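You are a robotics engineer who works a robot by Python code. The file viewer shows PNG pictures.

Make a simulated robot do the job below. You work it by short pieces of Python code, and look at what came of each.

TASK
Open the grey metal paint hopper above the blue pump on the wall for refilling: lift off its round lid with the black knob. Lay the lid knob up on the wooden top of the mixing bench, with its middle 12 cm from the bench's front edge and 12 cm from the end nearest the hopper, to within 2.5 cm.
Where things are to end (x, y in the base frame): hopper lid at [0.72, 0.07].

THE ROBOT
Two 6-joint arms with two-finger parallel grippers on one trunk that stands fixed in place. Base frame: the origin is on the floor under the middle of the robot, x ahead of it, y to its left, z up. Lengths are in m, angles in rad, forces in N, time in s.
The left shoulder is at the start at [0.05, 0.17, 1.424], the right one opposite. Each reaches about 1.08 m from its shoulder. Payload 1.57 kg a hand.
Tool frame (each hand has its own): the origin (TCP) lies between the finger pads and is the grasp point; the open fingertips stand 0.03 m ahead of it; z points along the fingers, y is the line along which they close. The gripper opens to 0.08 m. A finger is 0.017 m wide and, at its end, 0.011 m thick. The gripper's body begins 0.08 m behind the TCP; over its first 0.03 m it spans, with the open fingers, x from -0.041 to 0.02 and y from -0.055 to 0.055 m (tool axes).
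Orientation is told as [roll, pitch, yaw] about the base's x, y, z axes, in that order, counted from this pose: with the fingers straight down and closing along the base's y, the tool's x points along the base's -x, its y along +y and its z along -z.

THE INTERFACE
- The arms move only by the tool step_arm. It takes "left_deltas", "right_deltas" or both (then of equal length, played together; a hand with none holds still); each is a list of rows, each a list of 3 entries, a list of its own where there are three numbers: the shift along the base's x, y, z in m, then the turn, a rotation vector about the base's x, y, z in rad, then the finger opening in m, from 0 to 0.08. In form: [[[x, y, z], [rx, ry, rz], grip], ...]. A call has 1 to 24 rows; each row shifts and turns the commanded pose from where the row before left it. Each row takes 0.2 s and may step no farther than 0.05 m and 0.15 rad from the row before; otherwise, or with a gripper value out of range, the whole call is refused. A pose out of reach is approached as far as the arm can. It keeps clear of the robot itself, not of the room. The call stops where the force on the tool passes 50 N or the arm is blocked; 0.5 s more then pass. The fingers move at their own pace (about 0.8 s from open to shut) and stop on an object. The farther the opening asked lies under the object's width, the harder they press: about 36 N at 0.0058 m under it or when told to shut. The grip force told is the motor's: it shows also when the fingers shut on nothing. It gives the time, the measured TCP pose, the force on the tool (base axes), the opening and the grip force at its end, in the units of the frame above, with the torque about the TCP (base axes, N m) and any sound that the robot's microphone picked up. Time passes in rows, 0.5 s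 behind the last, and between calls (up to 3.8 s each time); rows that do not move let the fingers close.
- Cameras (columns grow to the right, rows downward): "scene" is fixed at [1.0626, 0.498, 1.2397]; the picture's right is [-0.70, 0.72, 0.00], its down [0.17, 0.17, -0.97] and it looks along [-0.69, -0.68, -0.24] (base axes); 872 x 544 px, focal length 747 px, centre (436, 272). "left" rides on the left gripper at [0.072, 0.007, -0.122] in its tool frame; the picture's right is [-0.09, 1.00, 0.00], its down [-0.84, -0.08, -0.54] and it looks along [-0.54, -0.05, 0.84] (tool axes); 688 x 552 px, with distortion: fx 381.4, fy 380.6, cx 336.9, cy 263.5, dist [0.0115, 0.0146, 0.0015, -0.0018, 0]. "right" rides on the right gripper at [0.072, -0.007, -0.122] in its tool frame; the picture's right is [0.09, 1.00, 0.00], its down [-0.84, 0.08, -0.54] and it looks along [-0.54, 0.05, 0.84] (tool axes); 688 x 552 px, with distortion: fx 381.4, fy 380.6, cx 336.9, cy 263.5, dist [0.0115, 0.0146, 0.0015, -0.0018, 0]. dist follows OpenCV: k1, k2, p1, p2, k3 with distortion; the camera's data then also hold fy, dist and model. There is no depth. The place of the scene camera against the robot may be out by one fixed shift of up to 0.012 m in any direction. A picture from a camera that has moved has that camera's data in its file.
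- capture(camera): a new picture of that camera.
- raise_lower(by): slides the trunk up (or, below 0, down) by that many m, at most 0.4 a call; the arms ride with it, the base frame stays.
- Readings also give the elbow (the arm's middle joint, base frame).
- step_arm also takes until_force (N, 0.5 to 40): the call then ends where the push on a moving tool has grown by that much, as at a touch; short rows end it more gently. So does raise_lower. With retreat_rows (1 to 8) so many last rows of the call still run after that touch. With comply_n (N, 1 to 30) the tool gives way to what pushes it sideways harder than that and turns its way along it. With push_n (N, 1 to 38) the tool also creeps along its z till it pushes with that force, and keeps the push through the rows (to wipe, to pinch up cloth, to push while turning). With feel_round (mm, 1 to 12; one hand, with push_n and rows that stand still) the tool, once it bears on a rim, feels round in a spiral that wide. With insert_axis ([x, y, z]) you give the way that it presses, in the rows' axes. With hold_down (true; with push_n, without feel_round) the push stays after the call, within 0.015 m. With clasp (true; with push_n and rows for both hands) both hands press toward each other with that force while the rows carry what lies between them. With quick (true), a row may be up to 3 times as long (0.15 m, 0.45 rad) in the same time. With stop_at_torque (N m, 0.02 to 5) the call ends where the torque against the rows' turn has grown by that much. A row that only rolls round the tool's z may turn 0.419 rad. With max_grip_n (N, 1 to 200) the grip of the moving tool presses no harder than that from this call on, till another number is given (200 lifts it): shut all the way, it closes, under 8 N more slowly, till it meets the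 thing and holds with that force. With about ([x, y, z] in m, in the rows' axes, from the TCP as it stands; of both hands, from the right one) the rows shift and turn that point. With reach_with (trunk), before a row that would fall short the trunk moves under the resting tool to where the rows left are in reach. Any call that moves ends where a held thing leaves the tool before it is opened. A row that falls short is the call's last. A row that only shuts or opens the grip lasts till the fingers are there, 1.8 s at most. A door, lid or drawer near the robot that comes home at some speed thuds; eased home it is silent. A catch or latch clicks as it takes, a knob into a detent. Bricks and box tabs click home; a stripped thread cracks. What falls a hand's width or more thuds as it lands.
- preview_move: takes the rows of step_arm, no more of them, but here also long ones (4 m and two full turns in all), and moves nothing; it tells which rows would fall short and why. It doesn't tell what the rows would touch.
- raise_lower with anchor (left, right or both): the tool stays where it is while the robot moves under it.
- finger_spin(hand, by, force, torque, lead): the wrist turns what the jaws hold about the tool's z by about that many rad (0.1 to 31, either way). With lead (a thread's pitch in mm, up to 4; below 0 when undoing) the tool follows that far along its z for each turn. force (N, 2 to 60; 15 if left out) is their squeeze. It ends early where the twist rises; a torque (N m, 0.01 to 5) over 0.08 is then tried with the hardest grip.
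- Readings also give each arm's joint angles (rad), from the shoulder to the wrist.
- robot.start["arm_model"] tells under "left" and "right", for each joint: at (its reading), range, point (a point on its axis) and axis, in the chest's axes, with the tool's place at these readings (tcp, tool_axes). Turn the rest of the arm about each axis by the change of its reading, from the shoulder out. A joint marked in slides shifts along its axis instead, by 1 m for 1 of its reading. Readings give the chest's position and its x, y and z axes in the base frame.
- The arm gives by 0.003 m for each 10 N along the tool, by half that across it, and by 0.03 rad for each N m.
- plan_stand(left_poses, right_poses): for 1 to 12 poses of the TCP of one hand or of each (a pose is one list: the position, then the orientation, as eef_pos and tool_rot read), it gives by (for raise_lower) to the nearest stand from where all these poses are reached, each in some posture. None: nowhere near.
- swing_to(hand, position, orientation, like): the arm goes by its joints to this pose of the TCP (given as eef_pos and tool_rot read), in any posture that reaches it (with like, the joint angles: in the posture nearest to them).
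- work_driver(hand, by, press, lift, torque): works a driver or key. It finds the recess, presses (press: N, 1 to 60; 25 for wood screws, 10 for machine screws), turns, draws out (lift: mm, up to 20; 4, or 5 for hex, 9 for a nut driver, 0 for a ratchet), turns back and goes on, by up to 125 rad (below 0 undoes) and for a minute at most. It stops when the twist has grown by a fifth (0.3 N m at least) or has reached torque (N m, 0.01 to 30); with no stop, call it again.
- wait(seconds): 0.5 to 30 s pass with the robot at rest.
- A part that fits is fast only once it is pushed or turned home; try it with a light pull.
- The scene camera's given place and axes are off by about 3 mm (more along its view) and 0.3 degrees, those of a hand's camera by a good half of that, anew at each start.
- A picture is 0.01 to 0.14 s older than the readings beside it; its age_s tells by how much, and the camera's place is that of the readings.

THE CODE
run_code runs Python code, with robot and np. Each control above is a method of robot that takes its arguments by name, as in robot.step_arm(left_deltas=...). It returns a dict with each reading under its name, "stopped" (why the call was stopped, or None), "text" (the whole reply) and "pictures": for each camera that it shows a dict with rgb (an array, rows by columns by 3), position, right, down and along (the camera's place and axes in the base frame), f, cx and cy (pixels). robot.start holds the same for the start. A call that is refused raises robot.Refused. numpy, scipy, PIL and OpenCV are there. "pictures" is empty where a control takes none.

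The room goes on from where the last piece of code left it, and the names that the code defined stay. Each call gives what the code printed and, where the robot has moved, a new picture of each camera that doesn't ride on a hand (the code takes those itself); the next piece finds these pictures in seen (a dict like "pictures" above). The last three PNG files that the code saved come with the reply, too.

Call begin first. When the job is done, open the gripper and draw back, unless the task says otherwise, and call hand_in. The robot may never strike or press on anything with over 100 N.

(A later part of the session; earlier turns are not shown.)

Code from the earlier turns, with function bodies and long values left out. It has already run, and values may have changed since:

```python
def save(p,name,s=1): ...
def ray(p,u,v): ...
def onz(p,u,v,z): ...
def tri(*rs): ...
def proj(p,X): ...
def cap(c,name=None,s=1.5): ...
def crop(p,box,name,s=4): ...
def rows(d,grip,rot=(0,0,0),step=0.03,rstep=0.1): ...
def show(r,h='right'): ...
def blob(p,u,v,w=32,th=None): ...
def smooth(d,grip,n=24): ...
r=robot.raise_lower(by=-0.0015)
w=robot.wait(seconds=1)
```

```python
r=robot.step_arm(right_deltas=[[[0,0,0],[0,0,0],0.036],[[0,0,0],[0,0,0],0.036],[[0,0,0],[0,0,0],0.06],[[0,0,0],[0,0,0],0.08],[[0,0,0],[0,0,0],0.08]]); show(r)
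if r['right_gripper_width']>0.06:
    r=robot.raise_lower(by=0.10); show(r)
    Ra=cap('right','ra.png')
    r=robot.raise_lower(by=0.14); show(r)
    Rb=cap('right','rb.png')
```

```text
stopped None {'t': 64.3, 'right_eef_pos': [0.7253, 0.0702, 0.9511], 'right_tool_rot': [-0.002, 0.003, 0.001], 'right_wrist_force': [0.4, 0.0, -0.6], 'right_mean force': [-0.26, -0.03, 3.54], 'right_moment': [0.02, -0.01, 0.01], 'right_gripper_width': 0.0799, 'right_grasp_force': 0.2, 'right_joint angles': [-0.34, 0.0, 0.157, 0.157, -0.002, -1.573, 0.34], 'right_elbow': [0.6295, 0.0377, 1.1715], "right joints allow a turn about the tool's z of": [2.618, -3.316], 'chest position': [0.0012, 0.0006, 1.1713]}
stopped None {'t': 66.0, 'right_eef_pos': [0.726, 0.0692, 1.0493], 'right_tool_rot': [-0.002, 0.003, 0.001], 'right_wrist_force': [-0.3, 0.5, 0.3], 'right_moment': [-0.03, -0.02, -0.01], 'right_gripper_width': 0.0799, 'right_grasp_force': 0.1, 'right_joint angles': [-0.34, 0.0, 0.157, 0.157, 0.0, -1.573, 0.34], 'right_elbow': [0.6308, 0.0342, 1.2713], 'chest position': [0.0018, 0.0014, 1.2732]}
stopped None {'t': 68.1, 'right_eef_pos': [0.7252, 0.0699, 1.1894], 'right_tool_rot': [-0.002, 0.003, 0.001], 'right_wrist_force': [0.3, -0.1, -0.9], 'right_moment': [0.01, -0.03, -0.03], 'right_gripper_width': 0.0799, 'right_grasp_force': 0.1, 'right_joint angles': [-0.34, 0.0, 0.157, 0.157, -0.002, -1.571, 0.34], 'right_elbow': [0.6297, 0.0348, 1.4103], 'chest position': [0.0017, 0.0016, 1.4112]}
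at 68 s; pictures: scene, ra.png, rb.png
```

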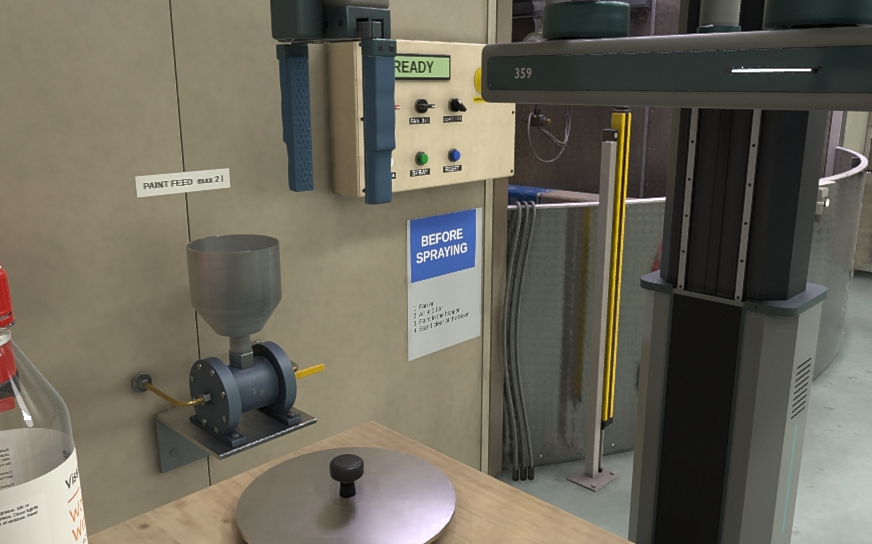

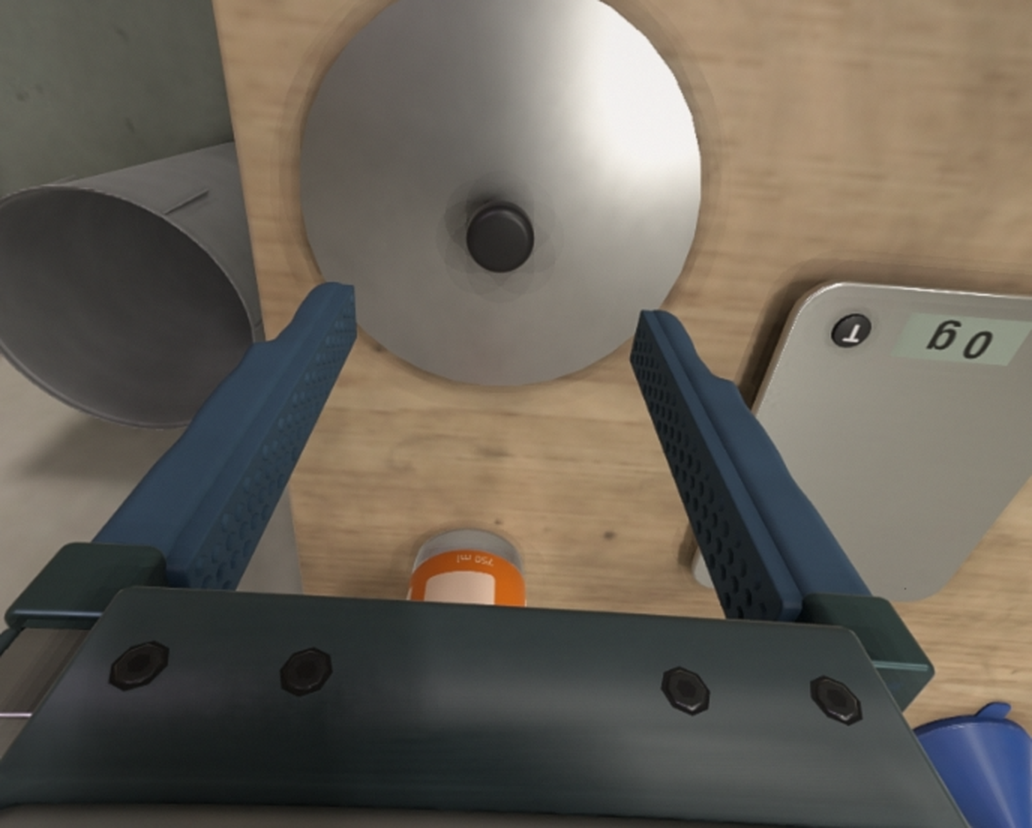

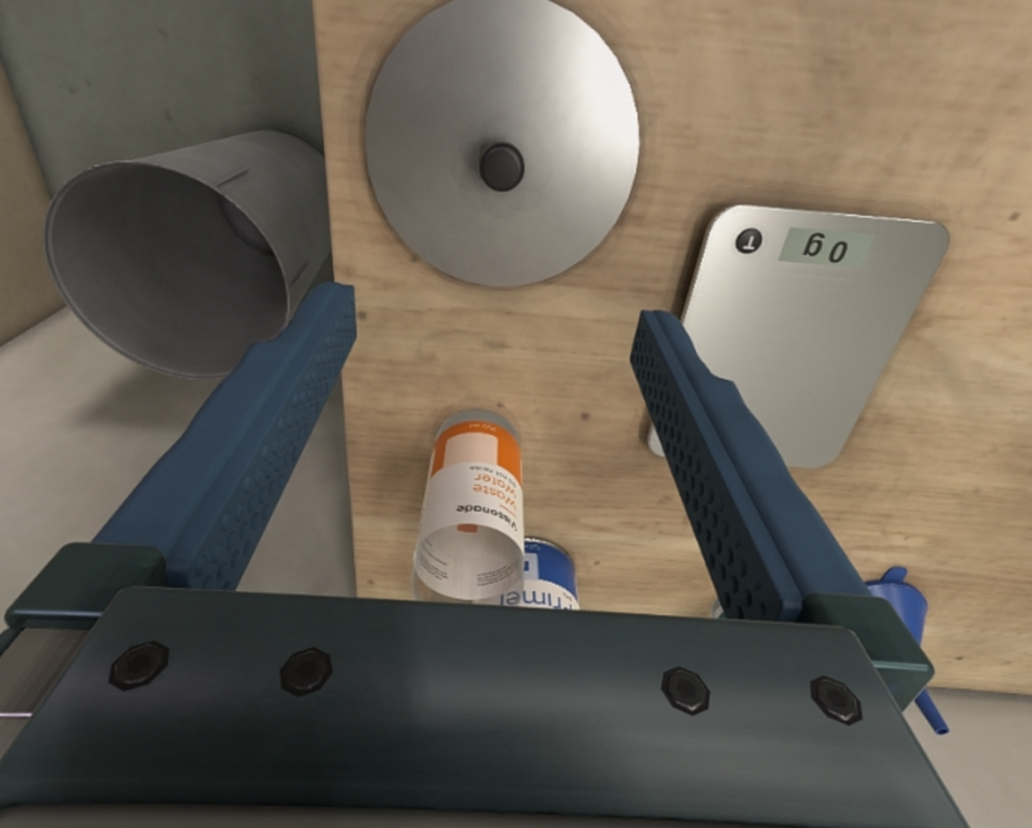

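```python
r=robot.step_arm(right_deltas=smooth([-0.15,-0.06,0],0.08,12)); show(r)
Rc=cap('right','rc.png')
Sf=cap('scene')
print('knob',tri(ray(Ra,500/1.5-.33,237/1.5-.33),ray(Rb,502/1.5-.33,167/1.5-.33),ray(Sf,346.5,466)))
print('end edge',onz(Rb,314/1.5,10/1.5,0.9),onz(Rb,355/1.5,570/1.5,0.9))
```

```text
stopped None {'t': 71.1, 'right_eef_pos': [0.5745, 0.0091, 1.1902], 'right_tool_rot': [-0.002, 0.003, 0.001], 'right_wrist_force': [0.2, 0.2, -0.2], 'right_moment': [-0.02, 0.0, -0.02], 'right_gripper_width': 0.0799, 'right_grasp_force': 0.0, 'right_joint angles': [-0.33, 0.0, 0.077, 0.077, -0.002, -1.573, 0.33], 'right_elbow': [0.4791, -0.0221, 1.4122], "right joints allow a turn about the tool's z of": [2.618, -3.316], 'chest position': [0.0005, 0.0008, 1.4113]}
knob (array([0.72351189, 0.0667237 , 0.94335199]), [0.0013637979202634422, 0.0010114803407484346, 0.00044861650598991006])
end edge [ 0.65560334 -0.04985118  0.9       ] [ 1.15042076 -0.05023613  0.9       ]
at 71 s; pictures: scene, rc.png
```

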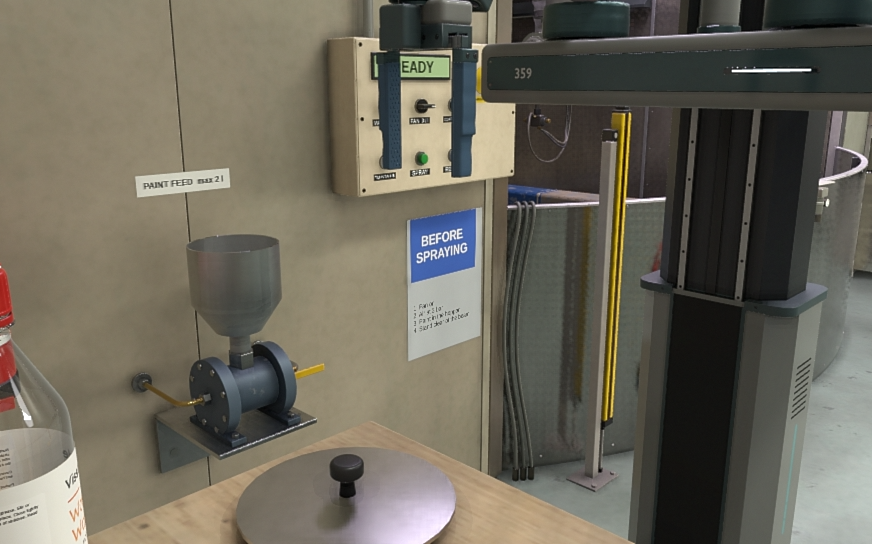

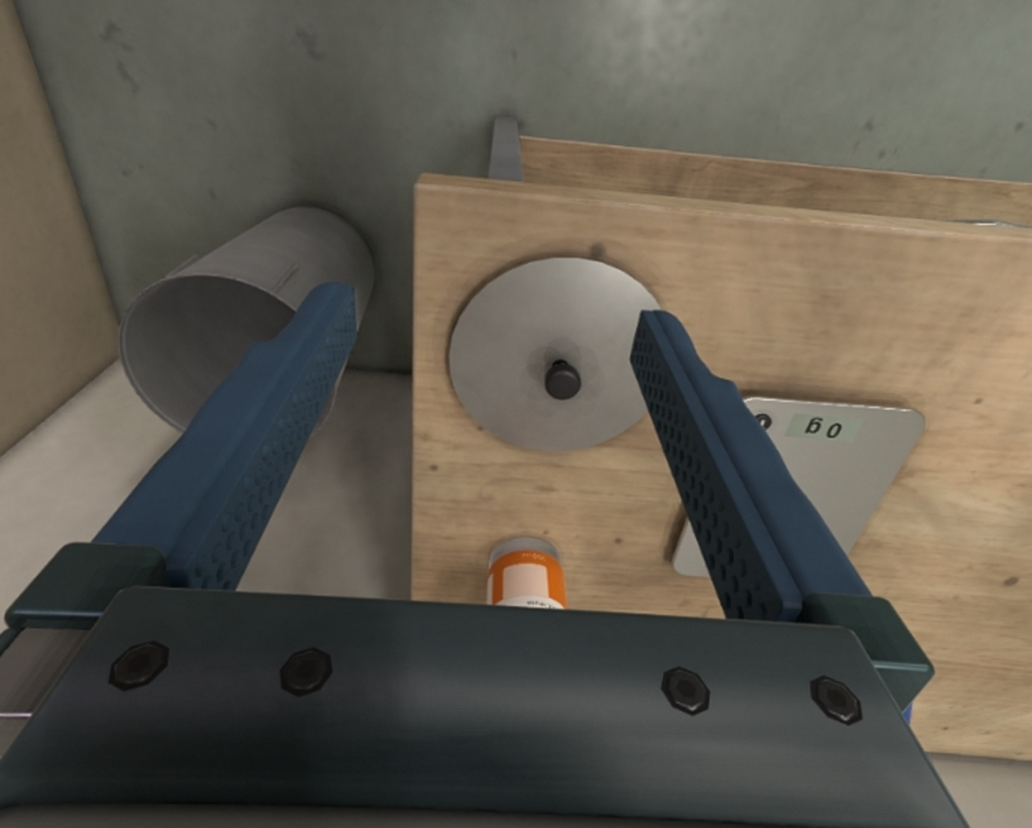

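```python
kn=onz(Rc,562.5/1.5,379.5/1.5,0.94); f1=onz(Rc,416/1.5,184/1.5,0.9); f2=onz(Rc,1000/1.5,238/1.5,0.9); e1=onz(Rc,413/1.5,400/1.5,0.9)
print(kn,f1,f2,e1,'front',kn[0]-f1[0],'end',kn[1]-e1[1])
```

```text
[0.72080728 0.06552257 0.94      ] [ 0.59742309 -0.05155135  0.9       ] [0.59702842 0.36625404 0.9       ] [ 0.77705688 -0.0526756   0.9       ] front 0.12338419894318176 end 0.11819816159963248
at 71 s; pictures: none, as the robot has not moved
```

Request:
hand_in()

```text
Handed in.
```

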